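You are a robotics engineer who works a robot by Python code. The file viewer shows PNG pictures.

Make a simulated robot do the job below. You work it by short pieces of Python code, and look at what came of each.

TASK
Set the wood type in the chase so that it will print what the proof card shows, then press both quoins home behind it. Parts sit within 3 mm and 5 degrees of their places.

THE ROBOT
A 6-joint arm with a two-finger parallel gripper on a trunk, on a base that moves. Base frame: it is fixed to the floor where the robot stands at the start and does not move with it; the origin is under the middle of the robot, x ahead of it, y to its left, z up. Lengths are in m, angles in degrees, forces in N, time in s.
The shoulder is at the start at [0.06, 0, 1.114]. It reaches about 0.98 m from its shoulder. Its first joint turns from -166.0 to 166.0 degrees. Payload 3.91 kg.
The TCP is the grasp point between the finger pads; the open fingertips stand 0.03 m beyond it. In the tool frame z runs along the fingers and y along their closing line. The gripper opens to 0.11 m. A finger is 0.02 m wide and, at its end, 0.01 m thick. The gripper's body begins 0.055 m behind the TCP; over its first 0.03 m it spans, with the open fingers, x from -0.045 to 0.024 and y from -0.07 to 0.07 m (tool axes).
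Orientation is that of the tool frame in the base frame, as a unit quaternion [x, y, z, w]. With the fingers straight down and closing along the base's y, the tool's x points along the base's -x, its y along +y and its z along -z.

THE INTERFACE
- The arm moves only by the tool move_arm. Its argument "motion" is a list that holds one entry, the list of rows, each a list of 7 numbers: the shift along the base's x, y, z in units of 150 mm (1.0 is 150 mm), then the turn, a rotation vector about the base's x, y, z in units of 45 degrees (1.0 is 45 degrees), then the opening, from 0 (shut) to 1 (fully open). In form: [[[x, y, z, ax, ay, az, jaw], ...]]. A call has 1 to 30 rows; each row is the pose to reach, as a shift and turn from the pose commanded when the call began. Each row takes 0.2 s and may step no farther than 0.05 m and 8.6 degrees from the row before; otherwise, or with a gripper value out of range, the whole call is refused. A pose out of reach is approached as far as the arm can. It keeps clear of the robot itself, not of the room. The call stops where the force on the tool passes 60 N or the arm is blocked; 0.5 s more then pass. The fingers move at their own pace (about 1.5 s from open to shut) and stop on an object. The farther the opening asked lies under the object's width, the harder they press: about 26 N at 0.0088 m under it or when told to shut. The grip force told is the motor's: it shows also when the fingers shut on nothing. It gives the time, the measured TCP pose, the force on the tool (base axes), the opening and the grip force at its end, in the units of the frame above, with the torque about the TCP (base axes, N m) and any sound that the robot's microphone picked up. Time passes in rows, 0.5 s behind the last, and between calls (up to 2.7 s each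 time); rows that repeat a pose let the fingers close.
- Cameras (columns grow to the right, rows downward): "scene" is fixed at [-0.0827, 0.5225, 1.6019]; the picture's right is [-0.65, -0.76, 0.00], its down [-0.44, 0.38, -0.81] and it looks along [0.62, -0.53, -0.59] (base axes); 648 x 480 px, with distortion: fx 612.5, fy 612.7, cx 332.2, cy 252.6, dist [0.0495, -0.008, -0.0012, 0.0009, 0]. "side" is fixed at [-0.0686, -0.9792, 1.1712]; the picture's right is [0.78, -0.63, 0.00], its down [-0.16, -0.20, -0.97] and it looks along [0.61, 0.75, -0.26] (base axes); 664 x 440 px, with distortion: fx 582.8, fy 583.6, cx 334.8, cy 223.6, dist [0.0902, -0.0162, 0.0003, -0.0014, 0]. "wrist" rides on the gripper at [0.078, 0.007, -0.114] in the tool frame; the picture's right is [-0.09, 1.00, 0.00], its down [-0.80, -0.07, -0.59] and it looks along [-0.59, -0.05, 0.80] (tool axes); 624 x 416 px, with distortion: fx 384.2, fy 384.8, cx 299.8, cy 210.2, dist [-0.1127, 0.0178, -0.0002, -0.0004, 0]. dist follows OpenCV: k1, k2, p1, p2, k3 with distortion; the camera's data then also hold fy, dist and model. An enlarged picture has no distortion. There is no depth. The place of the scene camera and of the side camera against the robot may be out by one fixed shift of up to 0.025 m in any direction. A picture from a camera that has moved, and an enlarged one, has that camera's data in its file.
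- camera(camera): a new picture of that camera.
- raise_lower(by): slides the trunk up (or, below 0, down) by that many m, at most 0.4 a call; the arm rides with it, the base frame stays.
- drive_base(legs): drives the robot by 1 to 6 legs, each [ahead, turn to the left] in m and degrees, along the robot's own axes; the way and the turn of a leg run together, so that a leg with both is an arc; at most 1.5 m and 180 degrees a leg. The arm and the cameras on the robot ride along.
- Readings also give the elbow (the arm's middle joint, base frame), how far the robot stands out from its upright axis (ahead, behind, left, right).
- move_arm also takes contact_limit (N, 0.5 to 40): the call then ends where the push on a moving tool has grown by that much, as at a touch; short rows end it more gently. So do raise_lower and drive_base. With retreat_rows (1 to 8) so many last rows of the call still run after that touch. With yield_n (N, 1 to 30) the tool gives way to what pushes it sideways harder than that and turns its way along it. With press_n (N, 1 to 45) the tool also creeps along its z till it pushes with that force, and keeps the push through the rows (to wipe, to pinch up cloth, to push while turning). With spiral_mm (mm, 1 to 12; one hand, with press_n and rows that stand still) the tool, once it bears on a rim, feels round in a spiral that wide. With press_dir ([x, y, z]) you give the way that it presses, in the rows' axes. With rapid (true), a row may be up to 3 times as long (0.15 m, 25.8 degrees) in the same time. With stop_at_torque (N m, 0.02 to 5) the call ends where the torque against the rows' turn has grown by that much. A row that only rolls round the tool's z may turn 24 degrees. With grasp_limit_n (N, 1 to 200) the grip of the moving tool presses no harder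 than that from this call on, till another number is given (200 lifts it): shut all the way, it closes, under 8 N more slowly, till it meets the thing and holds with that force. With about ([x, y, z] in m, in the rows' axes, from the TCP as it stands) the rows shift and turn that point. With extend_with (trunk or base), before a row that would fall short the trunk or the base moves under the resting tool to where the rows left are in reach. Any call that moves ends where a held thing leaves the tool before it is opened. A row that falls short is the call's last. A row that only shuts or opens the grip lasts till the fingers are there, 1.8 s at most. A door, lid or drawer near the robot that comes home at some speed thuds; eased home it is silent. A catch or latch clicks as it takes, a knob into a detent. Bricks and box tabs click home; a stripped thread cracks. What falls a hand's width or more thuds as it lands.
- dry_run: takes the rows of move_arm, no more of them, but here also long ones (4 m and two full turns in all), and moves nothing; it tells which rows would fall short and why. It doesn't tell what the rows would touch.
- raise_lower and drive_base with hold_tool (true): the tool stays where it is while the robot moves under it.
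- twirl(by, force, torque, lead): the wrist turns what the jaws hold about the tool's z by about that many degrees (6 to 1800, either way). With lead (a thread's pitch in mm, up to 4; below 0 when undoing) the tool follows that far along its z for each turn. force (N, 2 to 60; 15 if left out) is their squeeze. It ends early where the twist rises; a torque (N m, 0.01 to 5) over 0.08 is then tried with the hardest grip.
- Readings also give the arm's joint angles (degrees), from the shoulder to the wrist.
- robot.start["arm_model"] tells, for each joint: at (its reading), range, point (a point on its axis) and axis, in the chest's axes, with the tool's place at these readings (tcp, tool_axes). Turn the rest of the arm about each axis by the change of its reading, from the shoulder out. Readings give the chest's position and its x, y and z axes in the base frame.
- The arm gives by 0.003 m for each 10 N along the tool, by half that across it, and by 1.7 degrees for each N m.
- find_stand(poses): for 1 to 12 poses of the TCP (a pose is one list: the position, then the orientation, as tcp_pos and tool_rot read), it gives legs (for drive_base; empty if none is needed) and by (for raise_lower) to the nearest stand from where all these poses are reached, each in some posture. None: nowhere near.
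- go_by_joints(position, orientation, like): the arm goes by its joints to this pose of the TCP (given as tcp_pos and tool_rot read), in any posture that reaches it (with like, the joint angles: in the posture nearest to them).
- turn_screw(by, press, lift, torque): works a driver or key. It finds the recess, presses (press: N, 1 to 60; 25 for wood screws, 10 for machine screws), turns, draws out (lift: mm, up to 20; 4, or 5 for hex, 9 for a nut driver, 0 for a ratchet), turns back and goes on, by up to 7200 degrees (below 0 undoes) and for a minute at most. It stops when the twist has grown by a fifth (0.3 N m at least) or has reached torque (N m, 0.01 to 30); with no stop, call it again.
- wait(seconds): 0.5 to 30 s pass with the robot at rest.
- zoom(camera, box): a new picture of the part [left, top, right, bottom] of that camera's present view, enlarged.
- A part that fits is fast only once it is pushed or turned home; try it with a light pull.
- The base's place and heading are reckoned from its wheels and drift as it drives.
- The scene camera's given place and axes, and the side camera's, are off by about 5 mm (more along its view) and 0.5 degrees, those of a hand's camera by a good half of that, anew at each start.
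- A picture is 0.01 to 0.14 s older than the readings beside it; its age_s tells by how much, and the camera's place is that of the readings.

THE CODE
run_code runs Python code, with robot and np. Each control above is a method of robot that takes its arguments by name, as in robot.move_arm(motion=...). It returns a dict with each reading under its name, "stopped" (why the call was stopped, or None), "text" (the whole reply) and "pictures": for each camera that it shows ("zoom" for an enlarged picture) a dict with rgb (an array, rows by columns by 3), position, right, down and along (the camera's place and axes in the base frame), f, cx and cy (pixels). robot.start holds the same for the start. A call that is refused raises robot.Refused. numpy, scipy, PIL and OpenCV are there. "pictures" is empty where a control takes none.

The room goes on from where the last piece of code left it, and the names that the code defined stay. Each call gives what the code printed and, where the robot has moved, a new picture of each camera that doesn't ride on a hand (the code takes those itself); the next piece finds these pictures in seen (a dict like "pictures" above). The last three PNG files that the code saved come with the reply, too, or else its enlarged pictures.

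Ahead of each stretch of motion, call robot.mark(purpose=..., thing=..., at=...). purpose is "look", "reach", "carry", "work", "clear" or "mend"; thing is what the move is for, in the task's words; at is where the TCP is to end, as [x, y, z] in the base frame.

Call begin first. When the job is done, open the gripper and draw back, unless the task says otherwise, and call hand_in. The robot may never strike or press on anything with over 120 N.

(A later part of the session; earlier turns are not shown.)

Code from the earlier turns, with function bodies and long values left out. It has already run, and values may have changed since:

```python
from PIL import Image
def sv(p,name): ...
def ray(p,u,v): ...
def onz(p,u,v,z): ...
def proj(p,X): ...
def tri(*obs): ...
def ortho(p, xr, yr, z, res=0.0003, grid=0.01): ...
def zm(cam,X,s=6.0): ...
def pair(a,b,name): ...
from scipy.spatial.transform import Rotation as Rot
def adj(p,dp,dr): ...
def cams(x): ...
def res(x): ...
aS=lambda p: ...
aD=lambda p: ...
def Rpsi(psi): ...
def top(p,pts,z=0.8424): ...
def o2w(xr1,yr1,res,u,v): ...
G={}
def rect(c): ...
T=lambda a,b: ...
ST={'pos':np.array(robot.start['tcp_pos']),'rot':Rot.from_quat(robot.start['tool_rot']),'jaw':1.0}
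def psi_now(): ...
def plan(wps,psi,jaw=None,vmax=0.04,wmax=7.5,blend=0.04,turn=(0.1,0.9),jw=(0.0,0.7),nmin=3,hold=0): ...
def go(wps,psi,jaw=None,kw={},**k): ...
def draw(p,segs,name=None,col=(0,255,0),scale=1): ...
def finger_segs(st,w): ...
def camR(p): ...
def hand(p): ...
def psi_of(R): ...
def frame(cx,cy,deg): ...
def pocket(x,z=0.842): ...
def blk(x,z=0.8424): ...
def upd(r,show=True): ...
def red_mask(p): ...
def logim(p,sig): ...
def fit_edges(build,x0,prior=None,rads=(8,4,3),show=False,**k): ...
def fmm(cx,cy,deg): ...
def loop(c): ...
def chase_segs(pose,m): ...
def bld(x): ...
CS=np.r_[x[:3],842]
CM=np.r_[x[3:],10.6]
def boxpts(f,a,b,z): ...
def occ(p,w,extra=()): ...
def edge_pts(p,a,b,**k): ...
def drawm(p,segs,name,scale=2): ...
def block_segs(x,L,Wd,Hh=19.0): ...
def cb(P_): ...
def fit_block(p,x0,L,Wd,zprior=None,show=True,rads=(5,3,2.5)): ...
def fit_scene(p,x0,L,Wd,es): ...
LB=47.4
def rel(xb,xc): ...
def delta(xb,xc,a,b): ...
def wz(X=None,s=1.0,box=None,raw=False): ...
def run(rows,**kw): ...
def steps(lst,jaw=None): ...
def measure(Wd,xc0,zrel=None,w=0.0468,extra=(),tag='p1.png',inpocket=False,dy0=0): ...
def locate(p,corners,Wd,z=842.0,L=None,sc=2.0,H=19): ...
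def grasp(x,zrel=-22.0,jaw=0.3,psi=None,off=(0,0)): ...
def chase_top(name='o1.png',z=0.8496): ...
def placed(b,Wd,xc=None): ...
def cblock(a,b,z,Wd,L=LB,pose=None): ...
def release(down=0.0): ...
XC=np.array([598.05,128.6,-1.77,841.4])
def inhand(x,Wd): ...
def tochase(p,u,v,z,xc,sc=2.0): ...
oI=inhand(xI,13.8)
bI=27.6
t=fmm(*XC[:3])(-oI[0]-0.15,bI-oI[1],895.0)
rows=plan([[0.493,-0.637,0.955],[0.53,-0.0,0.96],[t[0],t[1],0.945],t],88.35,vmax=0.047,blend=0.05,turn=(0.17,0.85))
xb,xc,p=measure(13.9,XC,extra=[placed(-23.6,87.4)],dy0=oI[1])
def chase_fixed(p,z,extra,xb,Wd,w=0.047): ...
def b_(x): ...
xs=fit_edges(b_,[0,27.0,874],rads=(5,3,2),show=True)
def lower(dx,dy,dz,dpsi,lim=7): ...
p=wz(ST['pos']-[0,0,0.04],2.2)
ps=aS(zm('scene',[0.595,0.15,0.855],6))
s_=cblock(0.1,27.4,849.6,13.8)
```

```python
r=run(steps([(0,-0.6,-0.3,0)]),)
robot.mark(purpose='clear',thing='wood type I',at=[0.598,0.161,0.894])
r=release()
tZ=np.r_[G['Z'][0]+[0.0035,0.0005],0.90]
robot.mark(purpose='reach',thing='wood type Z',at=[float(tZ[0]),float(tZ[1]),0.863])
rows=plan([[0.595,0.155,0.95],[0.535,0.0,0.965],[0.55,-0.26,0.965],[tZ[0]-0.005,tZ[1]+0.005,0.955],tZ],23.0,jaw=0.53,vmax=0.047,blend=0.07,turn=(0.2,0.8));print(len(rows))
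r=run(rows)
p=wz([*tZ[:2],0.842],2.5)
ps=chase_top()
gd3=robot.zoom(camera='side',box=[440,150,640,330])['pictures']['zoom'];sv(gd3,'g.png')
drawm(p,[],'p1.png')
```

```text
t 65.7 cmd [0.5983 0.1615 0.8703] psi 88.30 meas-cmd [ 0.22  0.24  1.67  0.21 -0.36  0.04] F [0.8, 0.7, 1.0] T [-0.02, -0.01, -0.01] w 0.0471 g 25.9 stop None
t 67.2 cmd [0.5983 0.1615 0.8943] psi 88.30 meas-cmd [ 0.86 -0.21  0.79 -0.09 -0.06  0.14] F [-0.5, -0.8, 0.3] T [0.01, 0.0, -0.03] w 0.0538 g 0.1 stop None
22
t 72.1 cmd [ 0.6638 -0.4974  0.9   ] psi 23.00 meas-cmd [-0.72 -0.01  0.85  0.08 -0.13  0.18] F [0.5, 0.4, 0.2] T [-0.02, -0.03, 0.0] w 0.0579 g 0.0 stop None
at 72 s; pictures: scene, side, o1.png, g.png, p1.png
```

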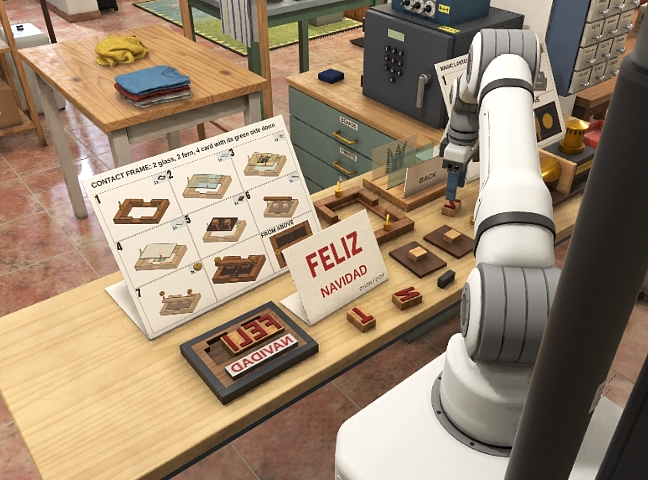

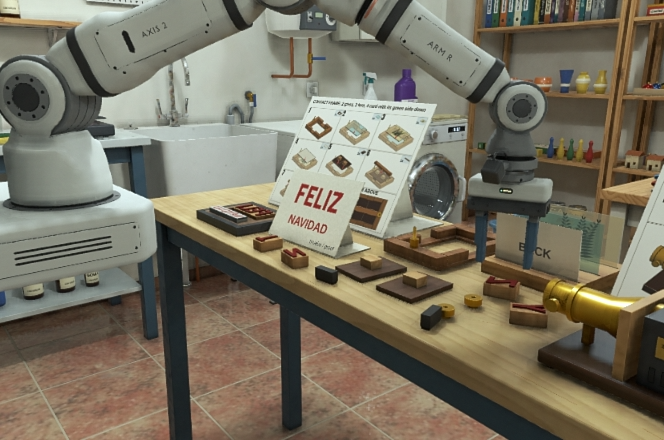

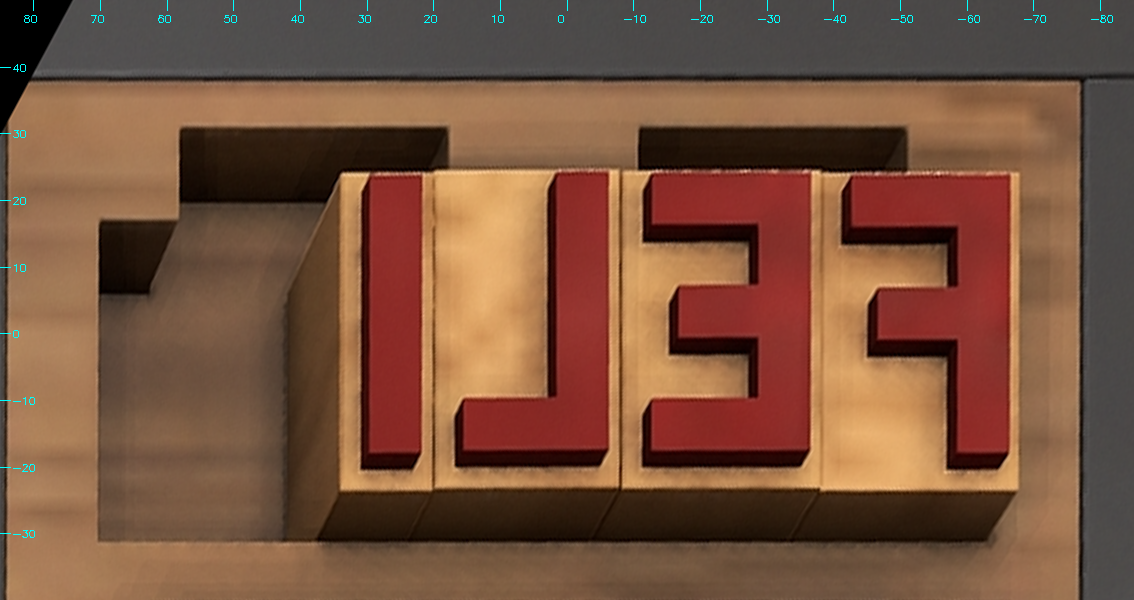

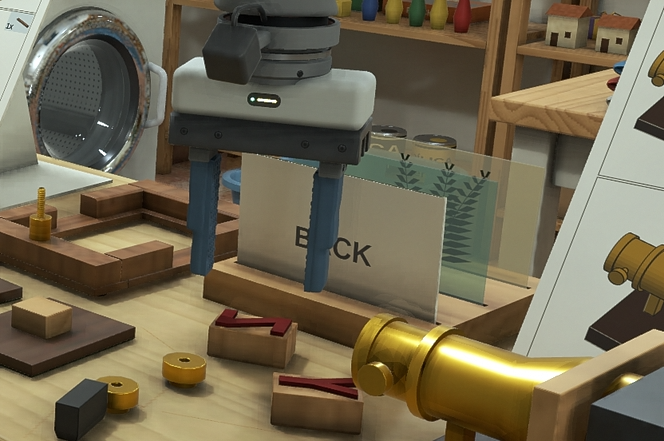

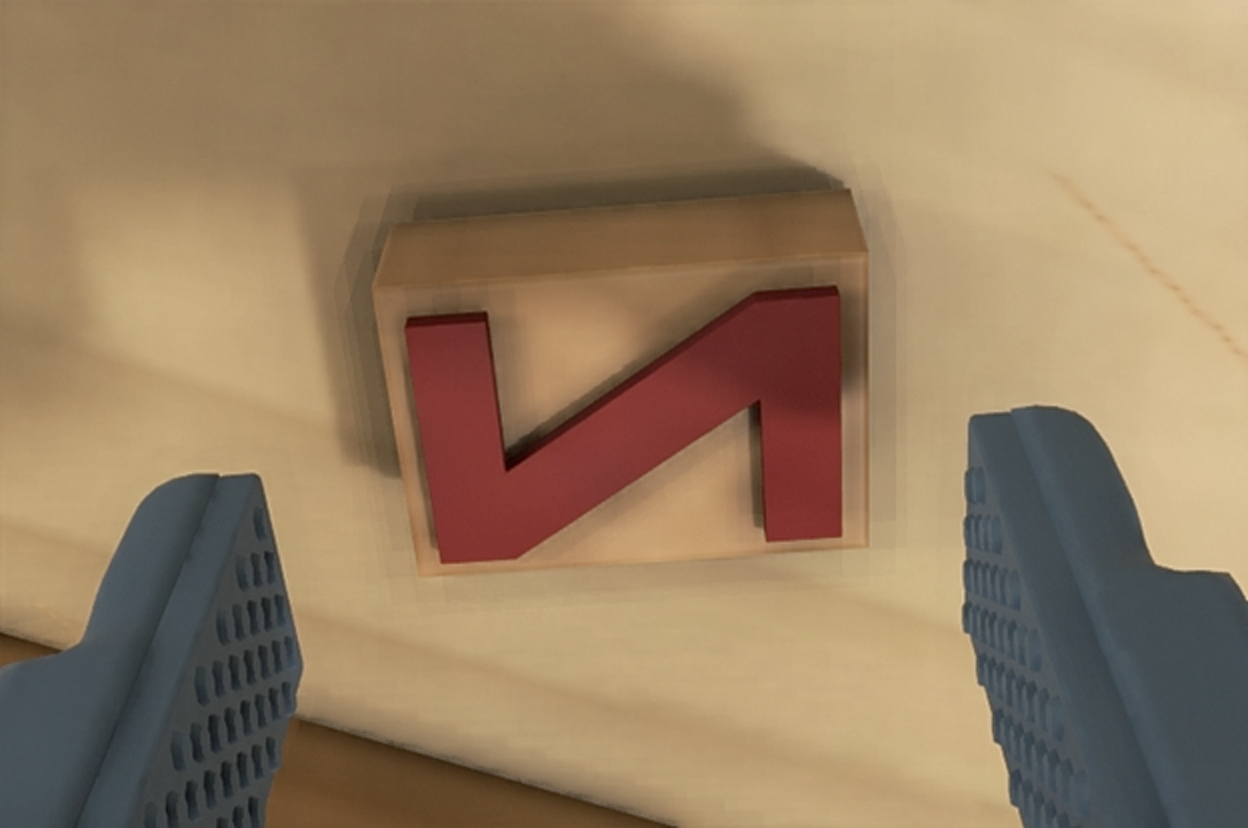

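```python
xZ=locate(p,[(867,251),(374,289),(418,577),(869,546)],31.3)
assert abs(xZ[2]+67.5)<2.5 and abs(xZ[3]-841.5)<2
r=grasp(xZ)
oZ=inhand(xZ,31.3)
assert 0.046<r['gripper_width']<0.048 and abs(oZ[1])<2
bZ=50.9
t=fmm(*XC[:3])(-oZ[0]-0.1,bZ+0.4-oZ[1],895.0)
robot.mark(purpose='carry',thing='wood type Z',at=[float(t[0]),float(t[1]),0.871])
rows=plan([[0.661,-0.496,0.96],[0.545,-0.26,0.965],[0.535,0.0,0.965],[t[0],t[1],0.95],t],88.3,vmax=0.047,blend=0.06,turn=(0.2,0.85));print(len(rows))
r=run(rows)
xb,xc,p=measure(31.3,XC,extra=[placed(-16.6,101.6)],dy0=oZ[1])
```

```text
edge res [(11, -0.1), (10, -0.2), (12, -0.1), (12, 0.0), (12, 0.1), (12, 0.1)]
[ 664.473  -496.7834  -67.5821  842.    ] -> [ 664.638  -496.825   -67.4063  841.5273   47.398    31.5742   18.3775]
t 73.9 cmd [ 0.6647 -0.4964  0.8635] psi 22.79 meas-cmd [ 0.79 -0.86  1.45  0.06 -0.1  -0.09] F [0.5, -0.6, 0.5] T [-0.04, -0.01, 0.03] w 0.0469 g 26.2 stop None
edge res [(12, 0.7), (12, 0.1), (12, 0.0), (12, 0.0), (12, -0.4), (12, -0.0)]
[ 664.0627 -497.1986  -67.1204  841.3711   47.3985   31.4486   18.6656] in hand [  0.4707  -0.9264 -22.1562   0.0859]
24
t 79.1 cmd [0.5991 0.1808 0.895 ] psi 88.30 meas-cmd [0.34 0.04 0.87 0.13 0.27 0.08] F [1.0, -0.2, -0.7] T [-0.02, 0.0, 0.0] w 0.0469 g 26.2 stop None
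edge res [(12, 0.4), (12, 0.0), (12, -0.0), (12, 0.1), (12, -0.3), (12, -0.1)]
edge res [None, None, None, None, None, None, None, (22, -0.0), (28, -0.1), None, None, None, None, (9, 1.1), None, (11, 0.1)]
block [599.5133 179.7566  -1.6612 872.9635  47.3992  31.3627  18.9169] rel hand [ 0.4206 -1.0625] -22.03652522679829 
chase [597.9241 129.0152  -1.6557 841.3999] 
rel a,b,deg,gap [ 0.1224 50.7661 -0.0054 12.5635]
at 79 s; pictures: scene, side, p2.png, p1.png
```

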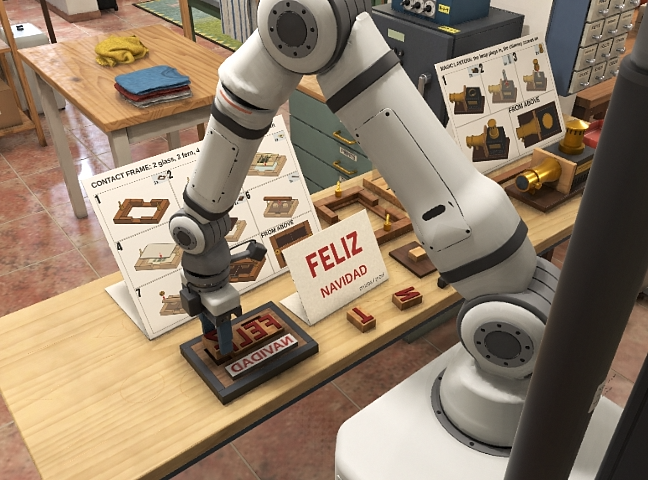

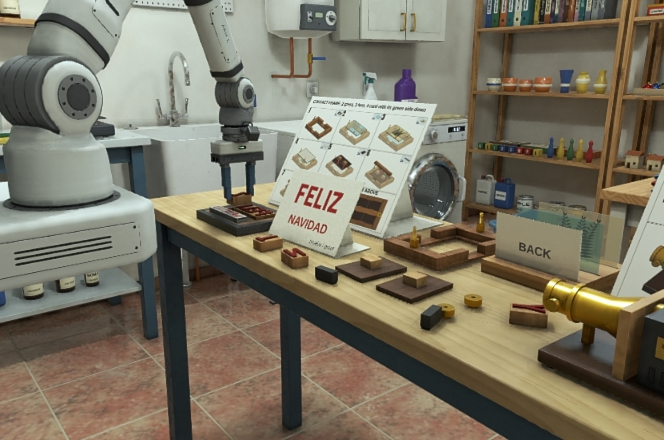

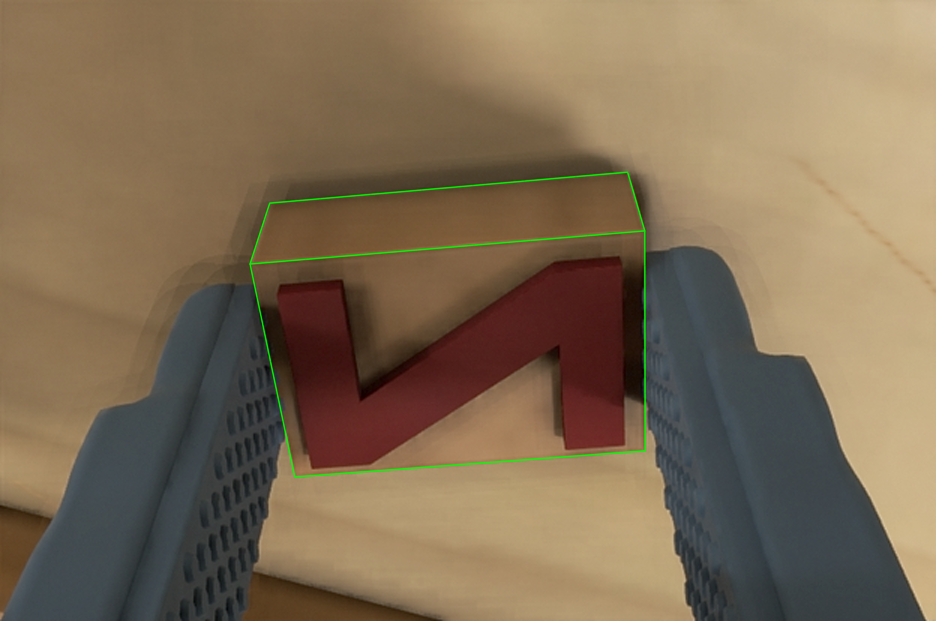

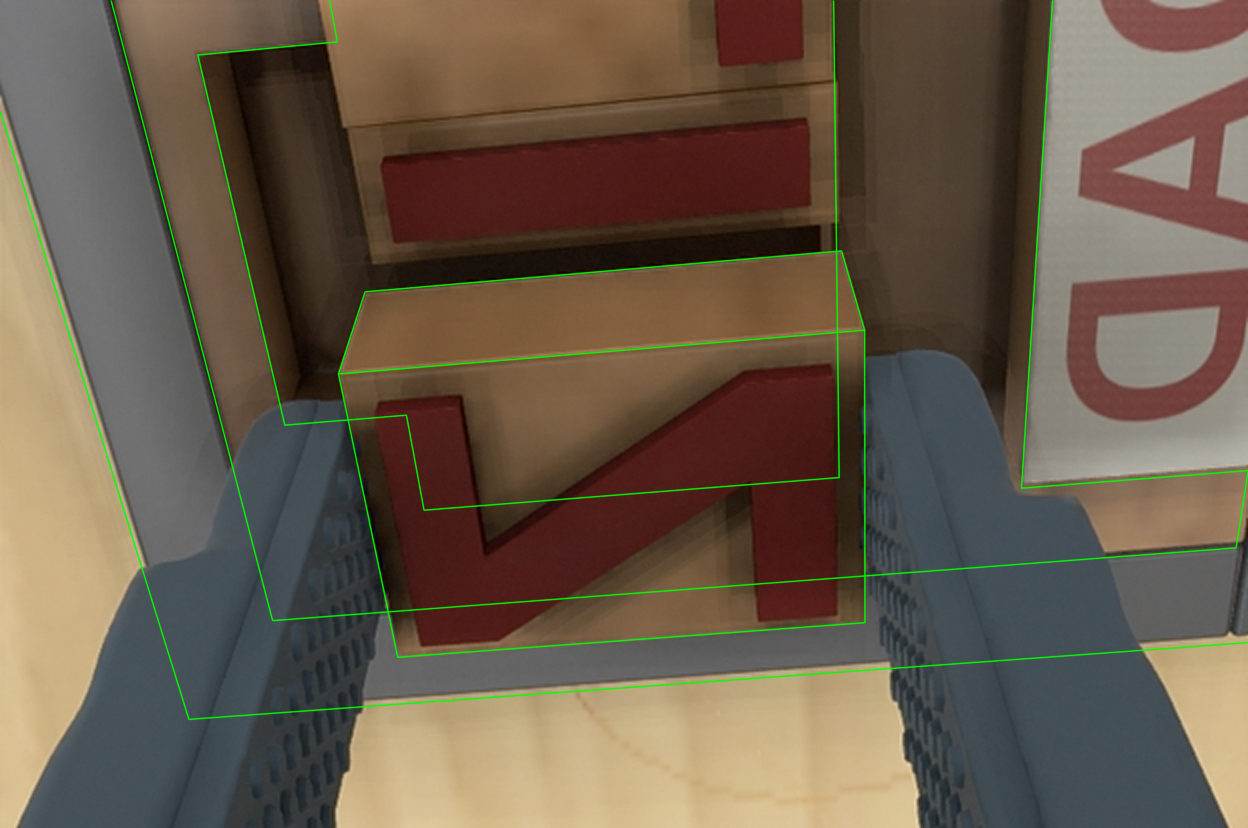

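```python
print(tochase(p,371,264,xc[3]+7.6,xc),tochase(p,836,223,xc[3]+7.6,xc))
ps=aS(zm('scene',[0.595,0.17,0.855],6))
def b_(x):
    s_=cblock(0.15,x[0],x[1],31.4);return [(ps,*e) for e in(s_['top'][3],s_['bot'][3],s_['bot'][0],s_['vert'][0],s_['vert'][3])]
xs=fit_edges(b_,[50.5,873.8],rads=(5,3,2),show=True);print(xs)
s_=cblock(0.15,*xs,31.4);draw(ps,[s_['top'][3],s_['bot'][3],s_['bot'][0],s_['vert'][0],s_['vert'][3]]+chase_segs(CS,CM)['pk'],'p2.png',scale=2)
```

```text
[23.6477 34.2481] [-23.6261  34.1789]
edge res [(9, 0.1), (12, 0.5), (12, -0.4), (11, -0.1), (12, -0.5)]
[ 51.2031 873.7271]
at 79 s; pictures: p2.png
```

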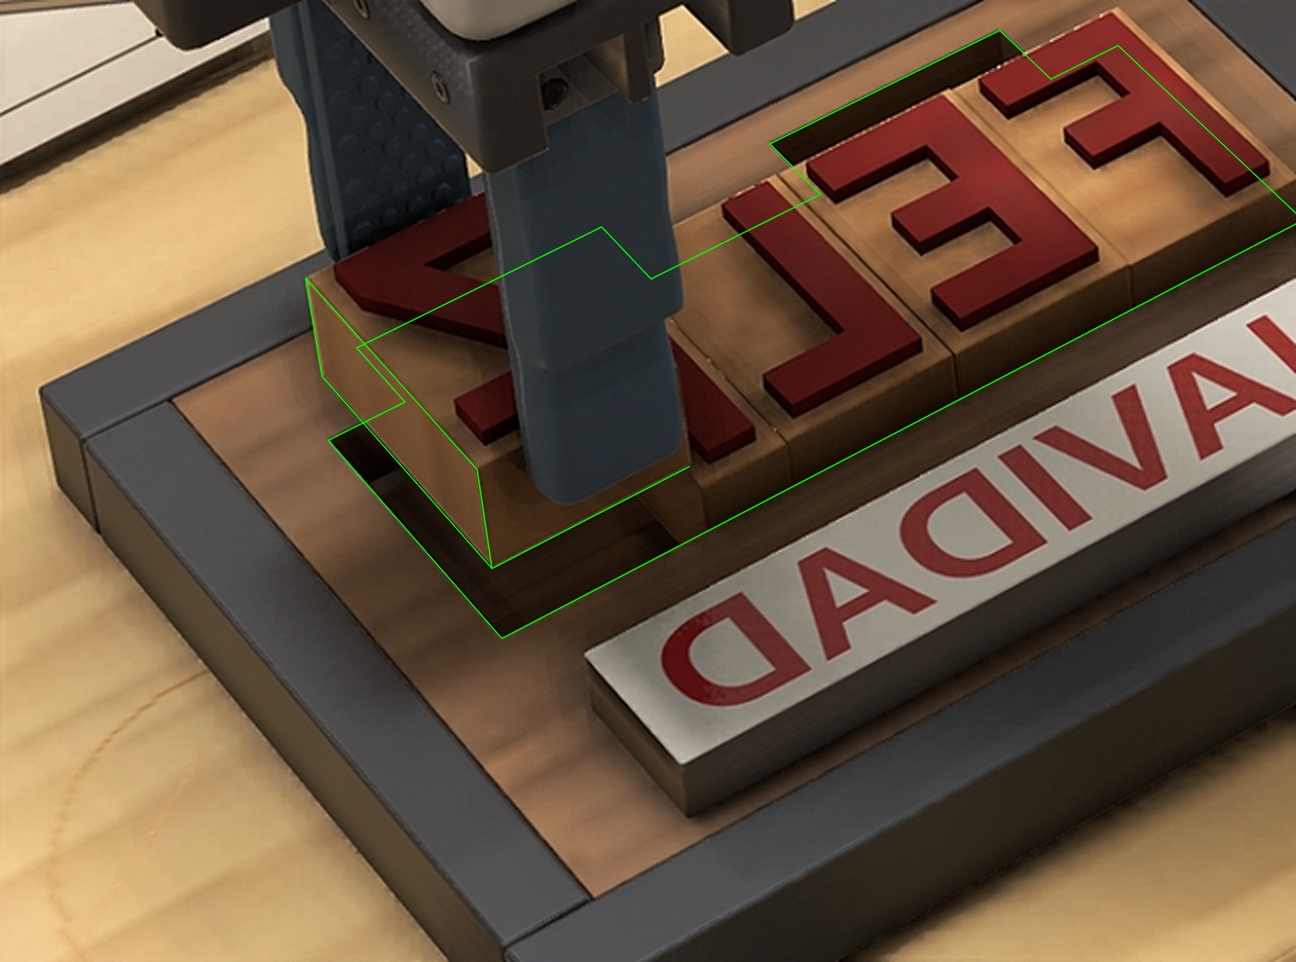

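```python
r=lower(-0.1,-0.35,24.1,0.0)
p=wz(ST['pos']-[0,0,0.04],2.2);drawm(p,[],'p1.png')
pair(zm('scene',[0.595,0.15,0.85],6),zm('side',[0.595,0.15,0.85],6),'p2.png')
```

```text
t 81.7 cmd [0.599  0.1805 0.8709] psi 88.30 meas-cmd [ 0.54 -1.06  1.84  0.08  0.14 -0.02] F [0.1, -0.5, 1.0] T [-0.01, 0.01, -0.01] w 0.0469 g 25.9 stop None
at 82 s; pictures: scene, side, p1.png, p2.png
```

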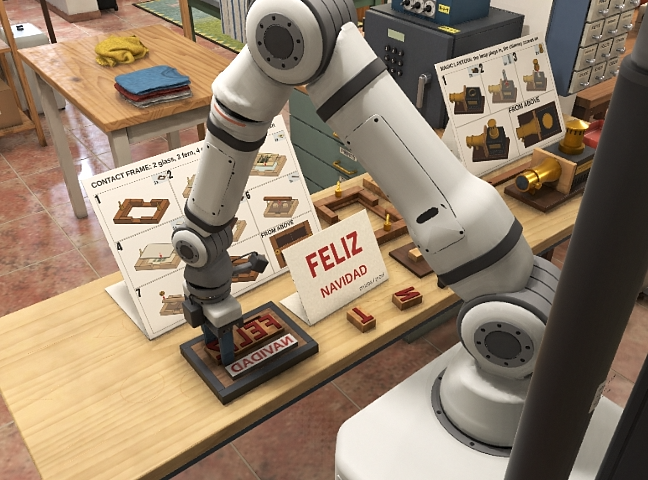

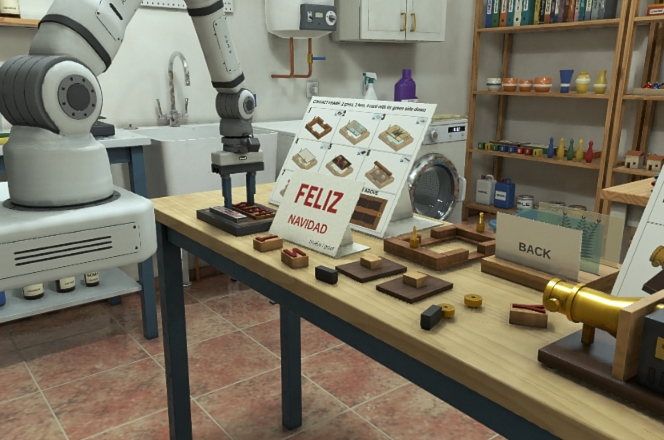

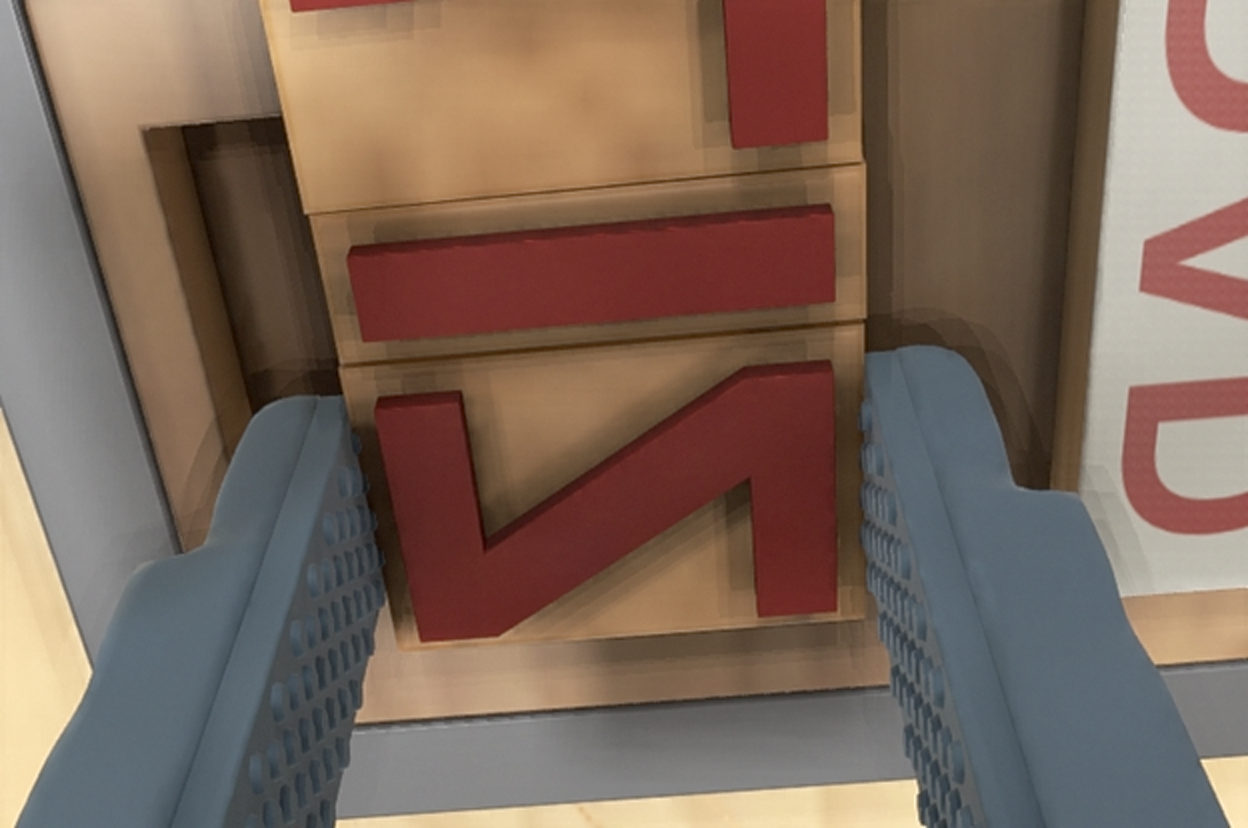

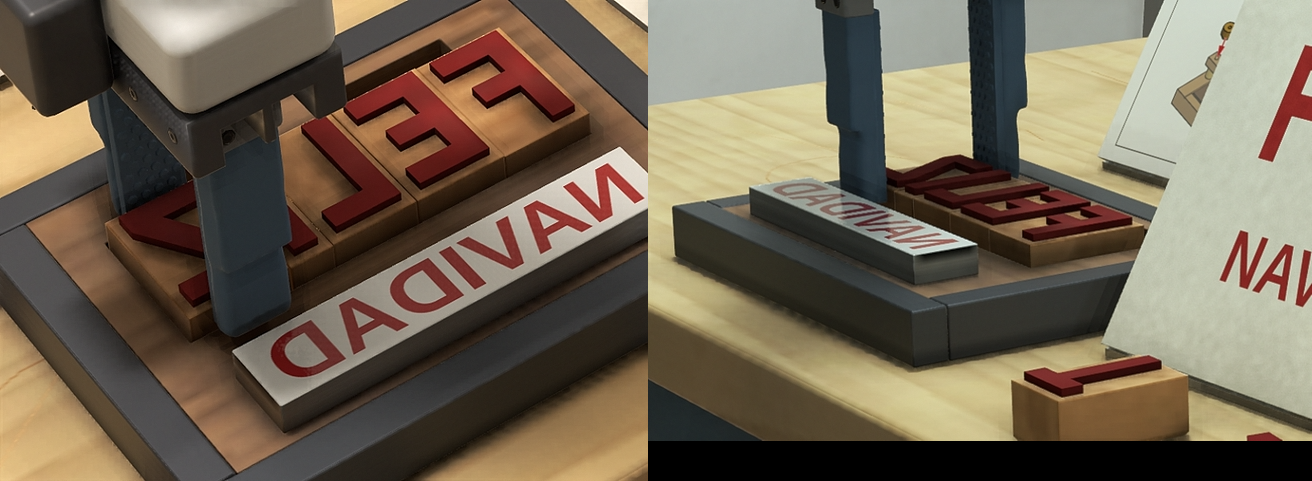

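```python
robot.mark(purpose='clear',thing='wood type Z',at=[0.599,0.18,0.895])
r=release()
tQ=np.r_[G['Q1'][0]+[0.003+0.0044,0.0015+0.0005],0.90]
robot.mark(purpose='reach',thing='first quoin',at=[float(tQ[0]),float(tQ[1]),0.864])
rows=plan([[0.596,0.175,0.95],[0.53,0.0,0.96],[tQ[0],tQ[1]+0.005,0.95],tQ],6.0,jaw=0.46,vmax=0.045,blend=0.06,turn=(0.15,0.88));print(len(rows))
r=run(rows)
p=wz([tQ[0]-0.004,tQ[1],0.842],3.0)
ps=chase_top()
drawm(p,[],'p1.png')
pair(zm('scene',[0.49,-0.28,0.84],6),zm('side',[0.5,-0.5,0.84],6),'p2.png')
```

```text
t 83.4 cmd [0.599  0.1805 0.8949] psi 88.30 meas-cmd [ 0.62 -1.61  2.36  0.03  0.14  0.01] F [0.7, 0.6, -0.3] T [-0.05, 0.0, -0.02] w 0.0539 g 0.0 stop None
18
t 87.2 cmd [ 0.496  -0.2798  0.9   ] psi 6.00 meas-cmd [-0.2  -1.61  1.35  0.21 -0.14 -0.14] F [0.0, -0.1, -0.5] T [0.04, 0.02, 0.0] w 0.0513 g 0.0 stop None
at 87 s; pictures: scene, side, o1.png, p1.png, p2.png
```

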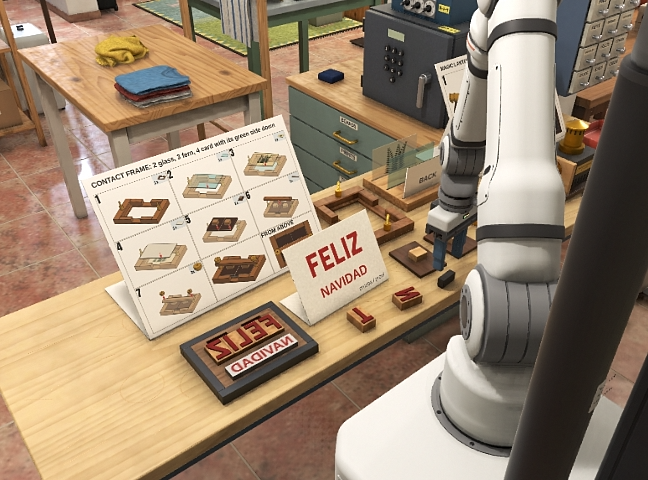

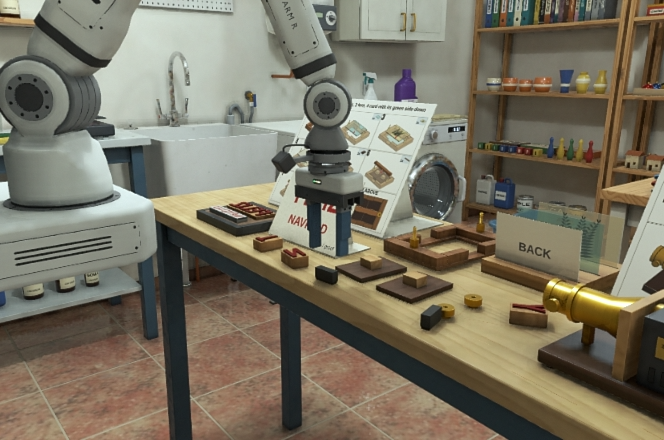

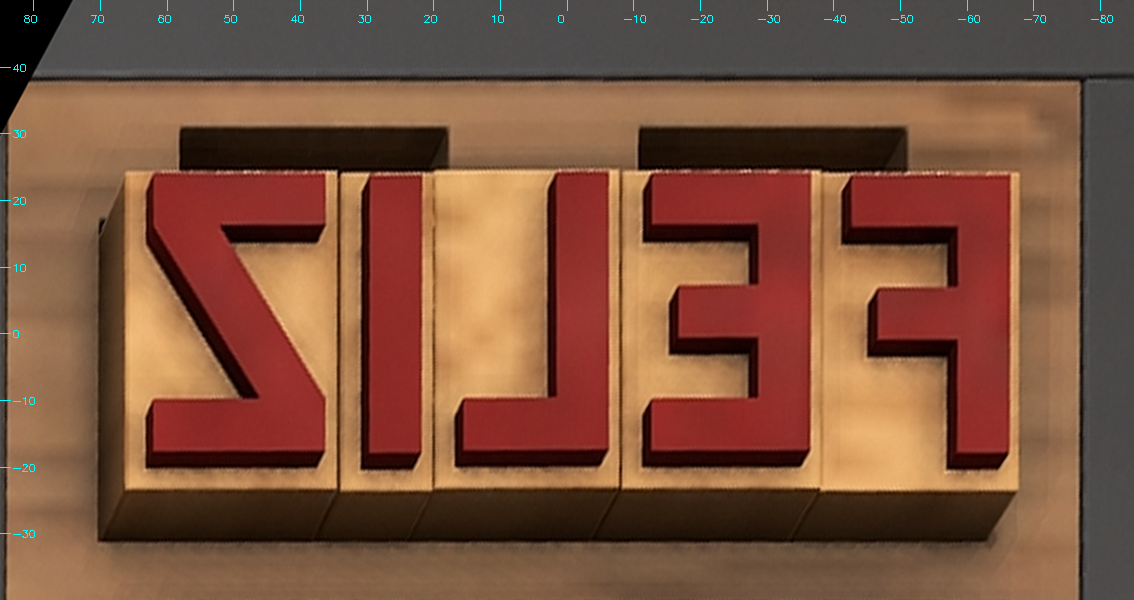

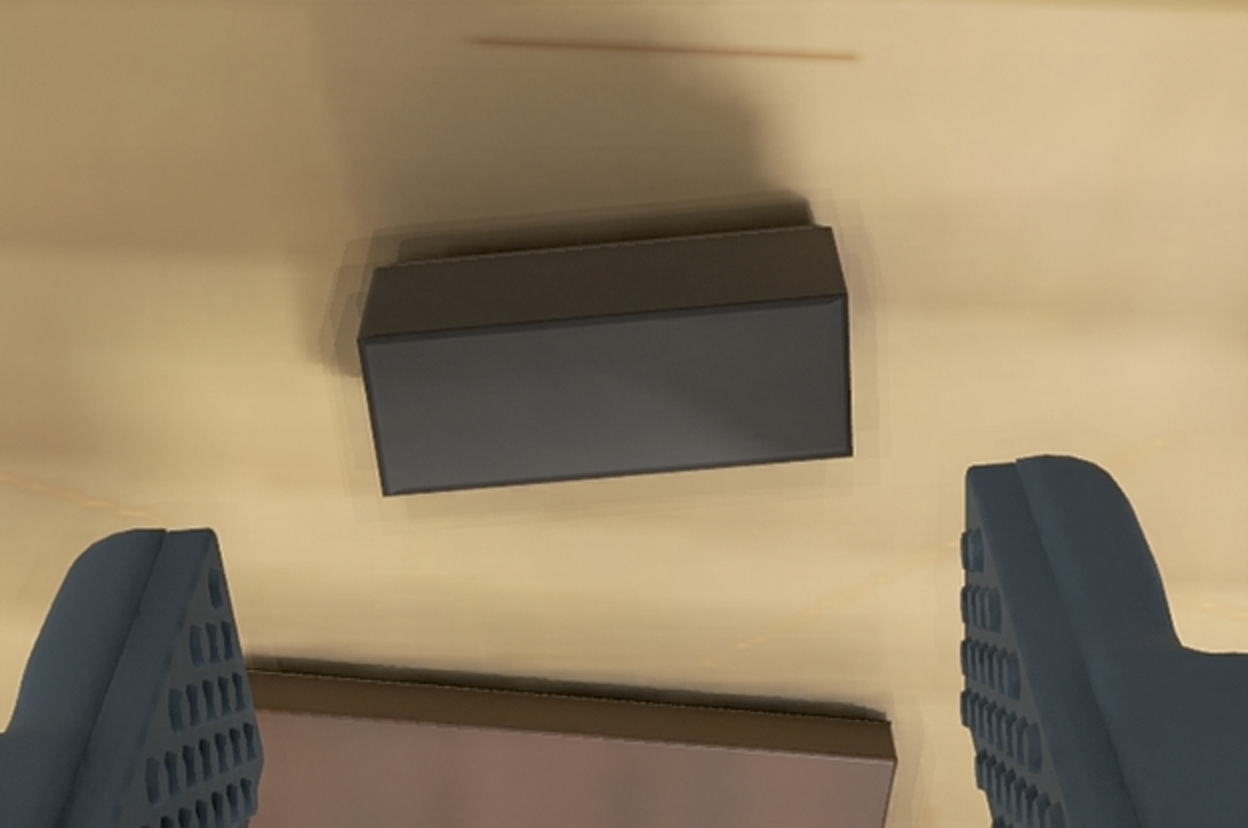

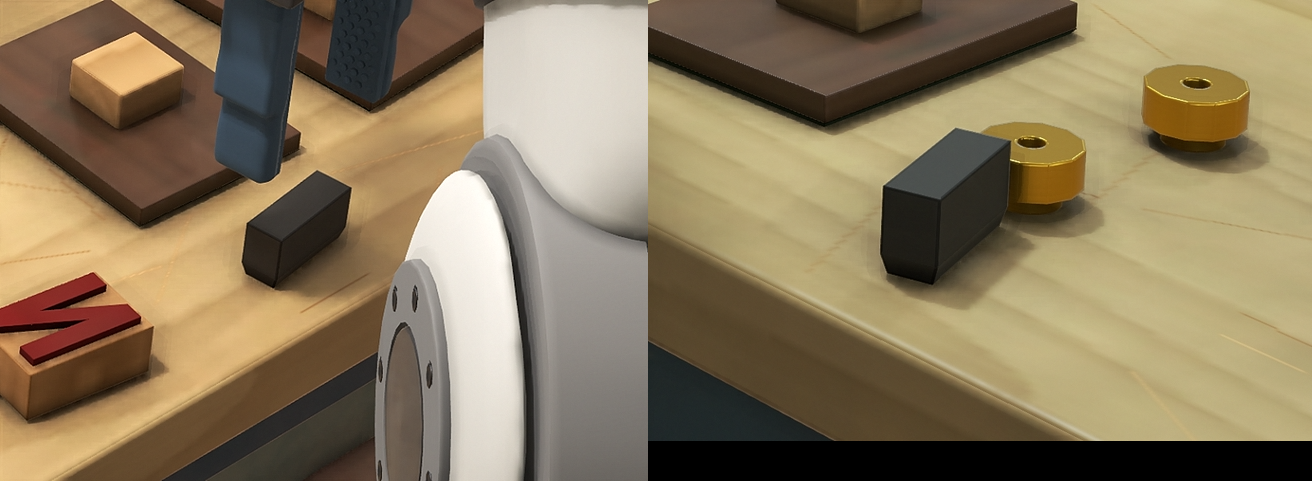

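```python
def fit_q(p,x0,L=39.5,Wd=13.5,zprior=None,rads=(5,3,2.5)):
    def b(x):
        s_=block_segs(x[:4],x[4],x[5],x[6])
        return [(p,*e) for e in (s_['top'][0],s_['top'][2],s_['top'][3],s_['bot'][1],s_['vert'][1],s_['vert'][2])]
    pr=lambda x:np.array([(x[4]-L)*(20 if zprior is None else 0.1),(x[5]-Wd)*0.5,(x[6]-15)*3]+([(x[3]-zprior)*20] if zprior else []))
    return fit_edges(b,np.r_[x0[:4],L,Wd,15],prior=pr,rads=rads,show=True)
def locq(p,corners,z=842.1):
    c=np.array([onz(p,u/2,v/2,z/1000)[:2] for u,v in corners])*1000
    a=(c[1]+c[2]-c[0]-c[3]);x0=np.r_[c.mean(0),np.degrees(np.arctan2(a[1],a[0])),z]
    print(x0,np.linalg.norm(a)/2,np.linalg.norm(c[0]-c[3]),np.linalg.norm(c[1]-c[2]))
    x=fit_q(p,x0,rads=(4,3));print(x)
    sb=block_segs(x[:4],*x[4:]);drawm(p,sb['top']+[sb['bot'][1]]+sb['vert'][1:3],'p1.png');return x
xQ=locq(p,[(847,293),(358,340),(383,496),(853,456)])
```

```text
[ 490.2939 -279.7014  -83.6062  842.1   ] 39.33446442053701 13.946059022646825 13.659984963487478
edge res [(12, -0.0), (12, -0.2), (12, -0.0), (12, -0.1), (12, -0.0), (12, -0.2)]
[ 490.5297 -279.781   -83.747   841.4041   39.498    13.9231   16.8598]
at 87 s; pictures: p1.png
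```

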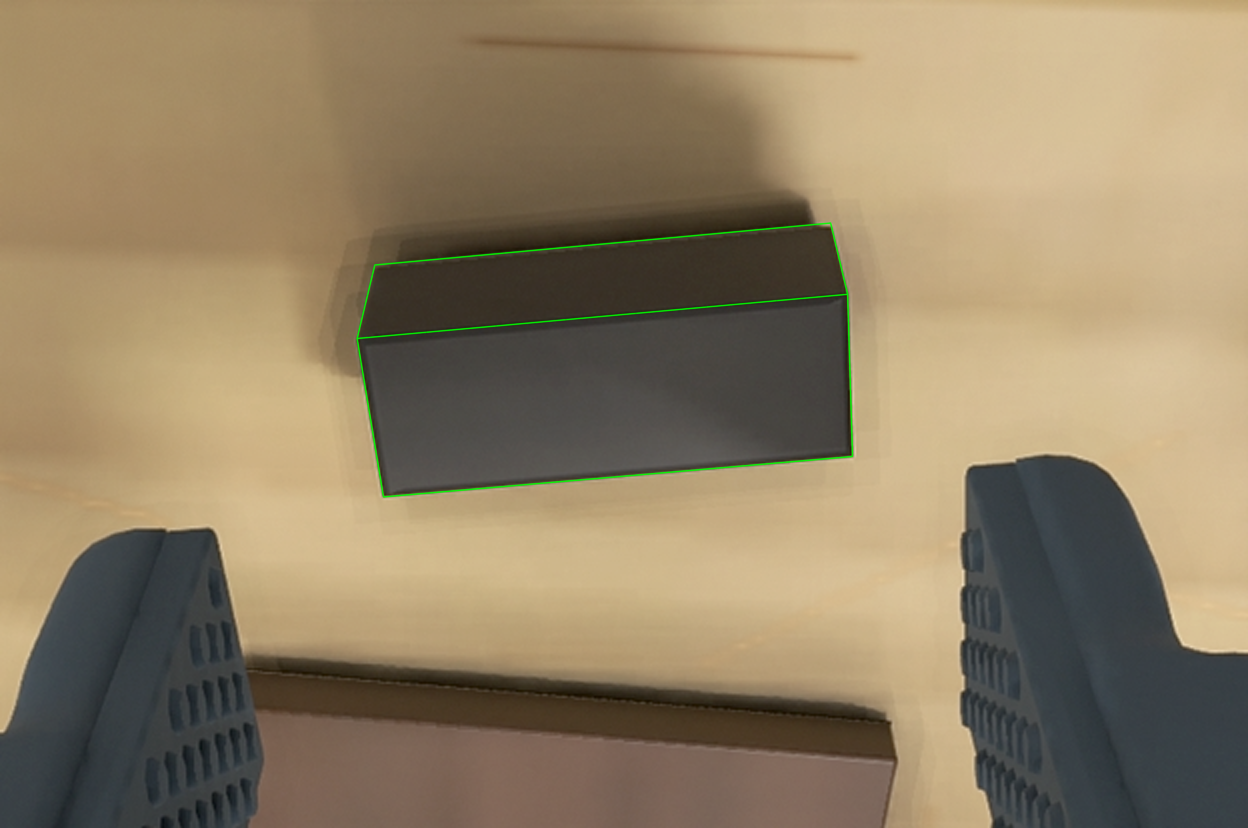

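```python
xQ[3]=841.7
r=grasp(xQ,zrel=-21.9,jaw=0.24,off=(0,4.0))
def inhand_q(x):
    p=wz(ST['pos']-[0,0,0.035],2.4)
    xb=fit_q(p,np.r_[x[:3],ST['pos'][2]*1000-21.8],L=39.4,Wd=13.8,rads=(9,5,3,2.5))
    d_=Rot.from_euler('z',90-psi_now(),degrees=True).apply([*(xb[:2]-ST['pos'][:2]*1000),0])
    sb=block_segs(xb[:4],*xb[4:]);drawm(p,sb['top']+[sb['bot'][1]]+sb['vert'][1:3],'p2.png',1.5)
    o=np.array([d_[0],d_[1],xb[3]-ST['pos'][2]*1000,xb[2]-psi_now()+90]);print(xb,'in hand',o);return o
oQ=inhand_q(xQ)
assert 0.038<r['gripper_width']<0.040 and abs(oQ[1]+4.5)<1.5
t=fmm(*XC[:3])(31.3-oQ[1]-1.0,34.65+oQ[0]+0.5,897.0)
robot.mark(purpose='carry',thing='first quoin',at=[float(t[0]),float(t[1]),0.872])
rows=plan([[0.495,-0.279,0.945],[0.525,0.0,0.95],[0.56,0.13,0.95],[t[0],t[1],0.94],t],-1.7,vmax=0.044,blend=0.05,turn=(0.2,0.8));print(len(rows))
r=run(rows)
p=wz(ST['pos']-[0,0,0.045],2.2);sv(wz(),'w.png')
drawm(p,sum(chase_segs(XC,CM).values(),[]),'p1.png')
```

```text
t 89.3 cmd [ 0.4947 -0.279   0.8636] psi 6.45 meas-cmd [ 0.96 -0.76  1.06  0.21 -0.09  0.01] F [1.0, -0.5, 0.1] T [0.0, -0.04, 0.01] w 0.039 g 26.7 stop None
edge res [(12, 0.7), (10, -0.4), (12, -0.0), (12, -0.3), (11, -0.4), (12, -0.3)]
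[ 489.9901 -280.0028  -83.9149  840.8801   39.398    13.9777   17.424 ] in hand [  0.4949  -4.8123 -22.7199  -0.3678]
18
t 93.2 cmd [0.6342 0.1631 0.897 ] psi -1.70 meas-cmd [ 1.08  0.13  1.15 -0.02  0.15 -0.08] F [0.0, 0.2, 0.5] T [0.0, 0.0, -0.01] w 0.039 g 26.3 stop None
at 93 s; pictures: scene, side, p2.png, w.png, p1.png
```

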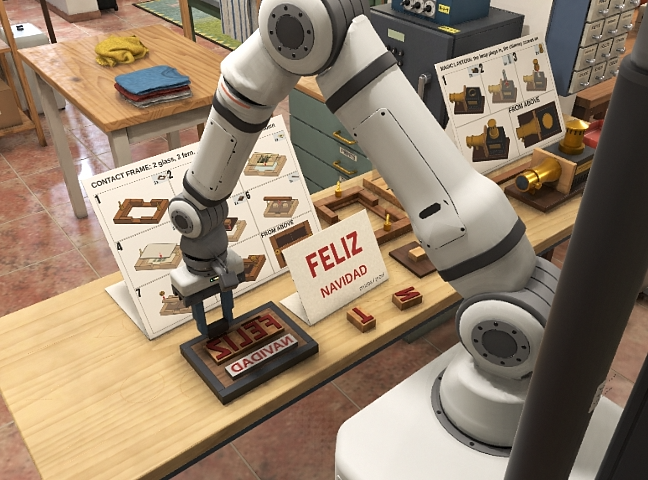

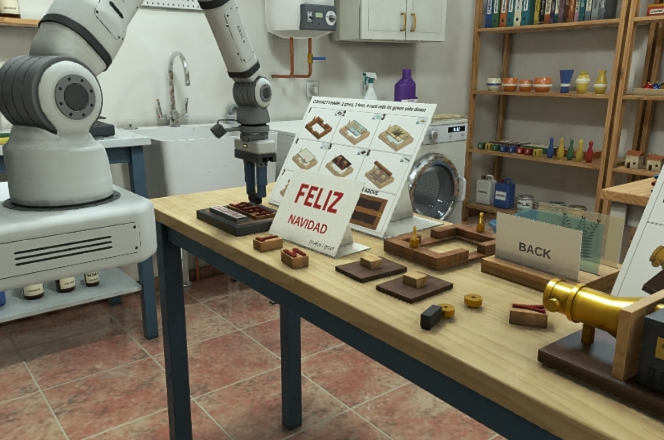

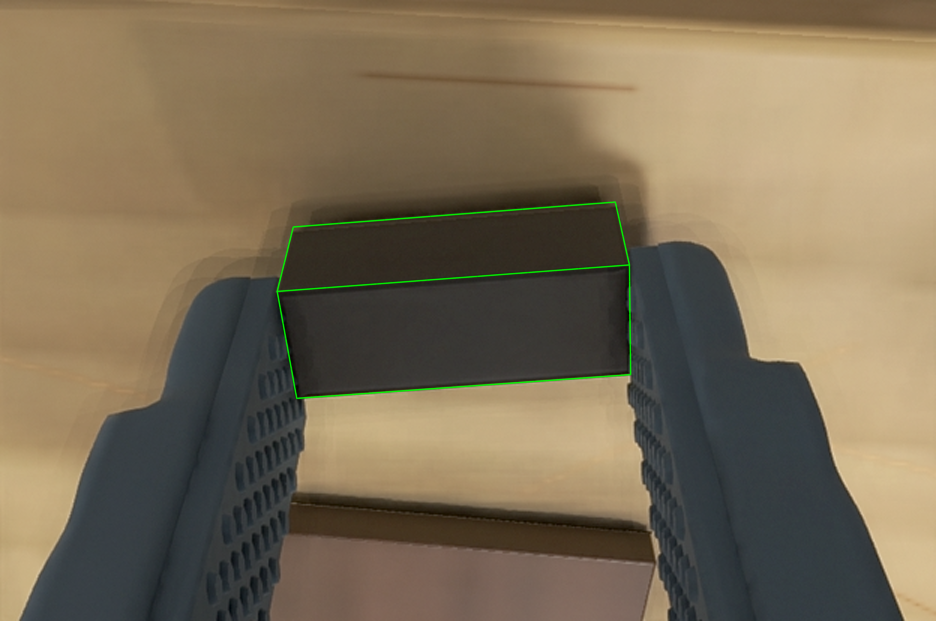

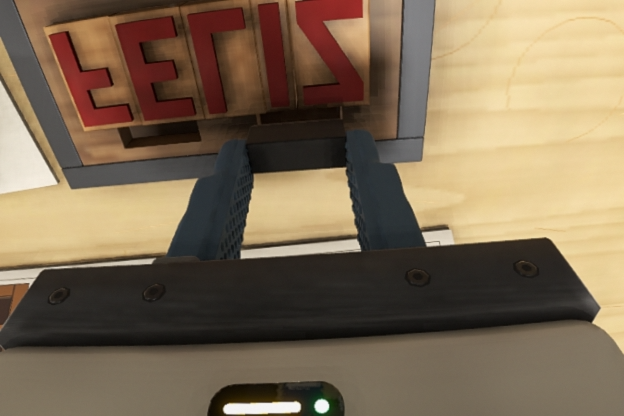

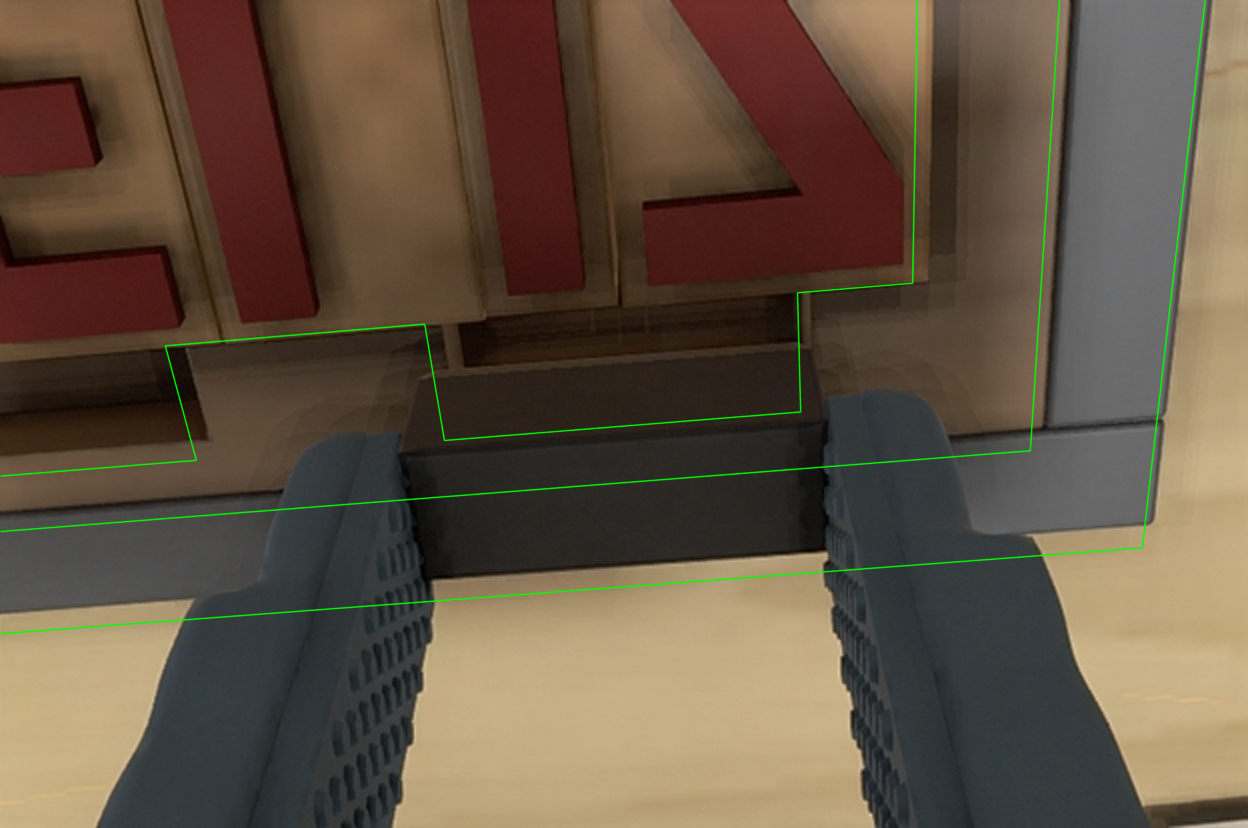

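```python
def measure_q(o,xc0,tag='p1.png',extra=()):
    hp=ST['pos']*1000
    p=wz(ST['pos']-[0,0,0.045],2.2);pw=wz(ST['pos']-[0.01,0.0,0.05],1.4)
    d_=Rot.from_euler('z',psi_now()-90,degrees=True).apply([o[0],o[1],0])
    xb=fit_q(p,[hp[0]+d_[0],hp[1]+d_[1],psi_now()-90+o[3],hp[2]+o[2]],L=39.4,Wd=13.8,rads=(4,3,2.5))
    def b(x):
        c=chase_segs(x,CM);return [(q,*e) for q in P_ for e in c['pk'][3:6]+c['pk'][7:10]+c['inner'][1:4]+[c['outer'][2]]]
    P_=[occ(q,0.039,[block_segs(xb,40.5,15,20)['pts'],placed(-0.5,133,xc0)]+list(extra)) for q in(p,pw)]
    xc=fit_edges(b,xc0,rads=(8,5,3,2.5),show=True,n=24)
    sb=block_segs(xb[:4],*xb[4:]);drawm(p,sum(chase_segs(xc,CM).values(),[])+sb['top']+[sb['bot'][1]]+sb['vert'][1:3],tag)
    rr=rel(xb,xc);rr[2]+=90;rr[3]-=0.8
    print('quoin',xb,'rel hand',xb[:2]-hp[:2],xb[3]-hp[2],'\nchase',xc,'\nrel a,b,deg,gap',rr);return xb,xc,p,rr
xb,xc,p,rr=measure_q(oQ,XC+[-2.6,1.5,0,0])
ps=aS(zm('scene',[0.625,0.16,0.855],6));pd_=aD(zm('side',[0.625,0.16,0.855],6))
def qblock(a,b,z):
    c=fmm(*CS[:3])(a,b,0)*1000;return block_segs([c[0],c[1],CS[2],z],13.8,39.4,15)
s_=qblock(rr[0],rr[1],842+rr[3]+19.8);sg=s_['top']+s_['bot']+s_['vert']
a=draw(ps,sg,scale=2)['rgb'][150:750,250:1000];b=draw(pd_,sg,scale=2)['rgb'][150:750,250:1000]
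Image.fromarray(np.hstack([a,b])).save('p2.png')
```

```text
edge res [(12, 0.9), (12, -0.4), (12, 0.0), (12, -0.1), (10, -0.5), (12, -0.5)]
edge res [None, (14, -0.3), (14, 0.1), None, None, None, None, (5, 0.3), (9, -0.3), (3, 0.3), (11, 0.3), (24, -0.1), (12, 0.3), None, None, None, (2, 0.1), (10, 0.5), (13, 0.1), (7, 0.3)]
quoin [629.6778 162.8147 -92.0434 874.306   39.3981  13.5728  16.7745] rel hand [-4.5687 -0.3287] -22.693994257316604 
chase [596.4999 130.1408  -1.7656 839.4055] 
rel a,b,deg,gap [32.1554 33.6806 -0.2778 15.1005]
at 93 s; pictures: p1.png, p2.png
```

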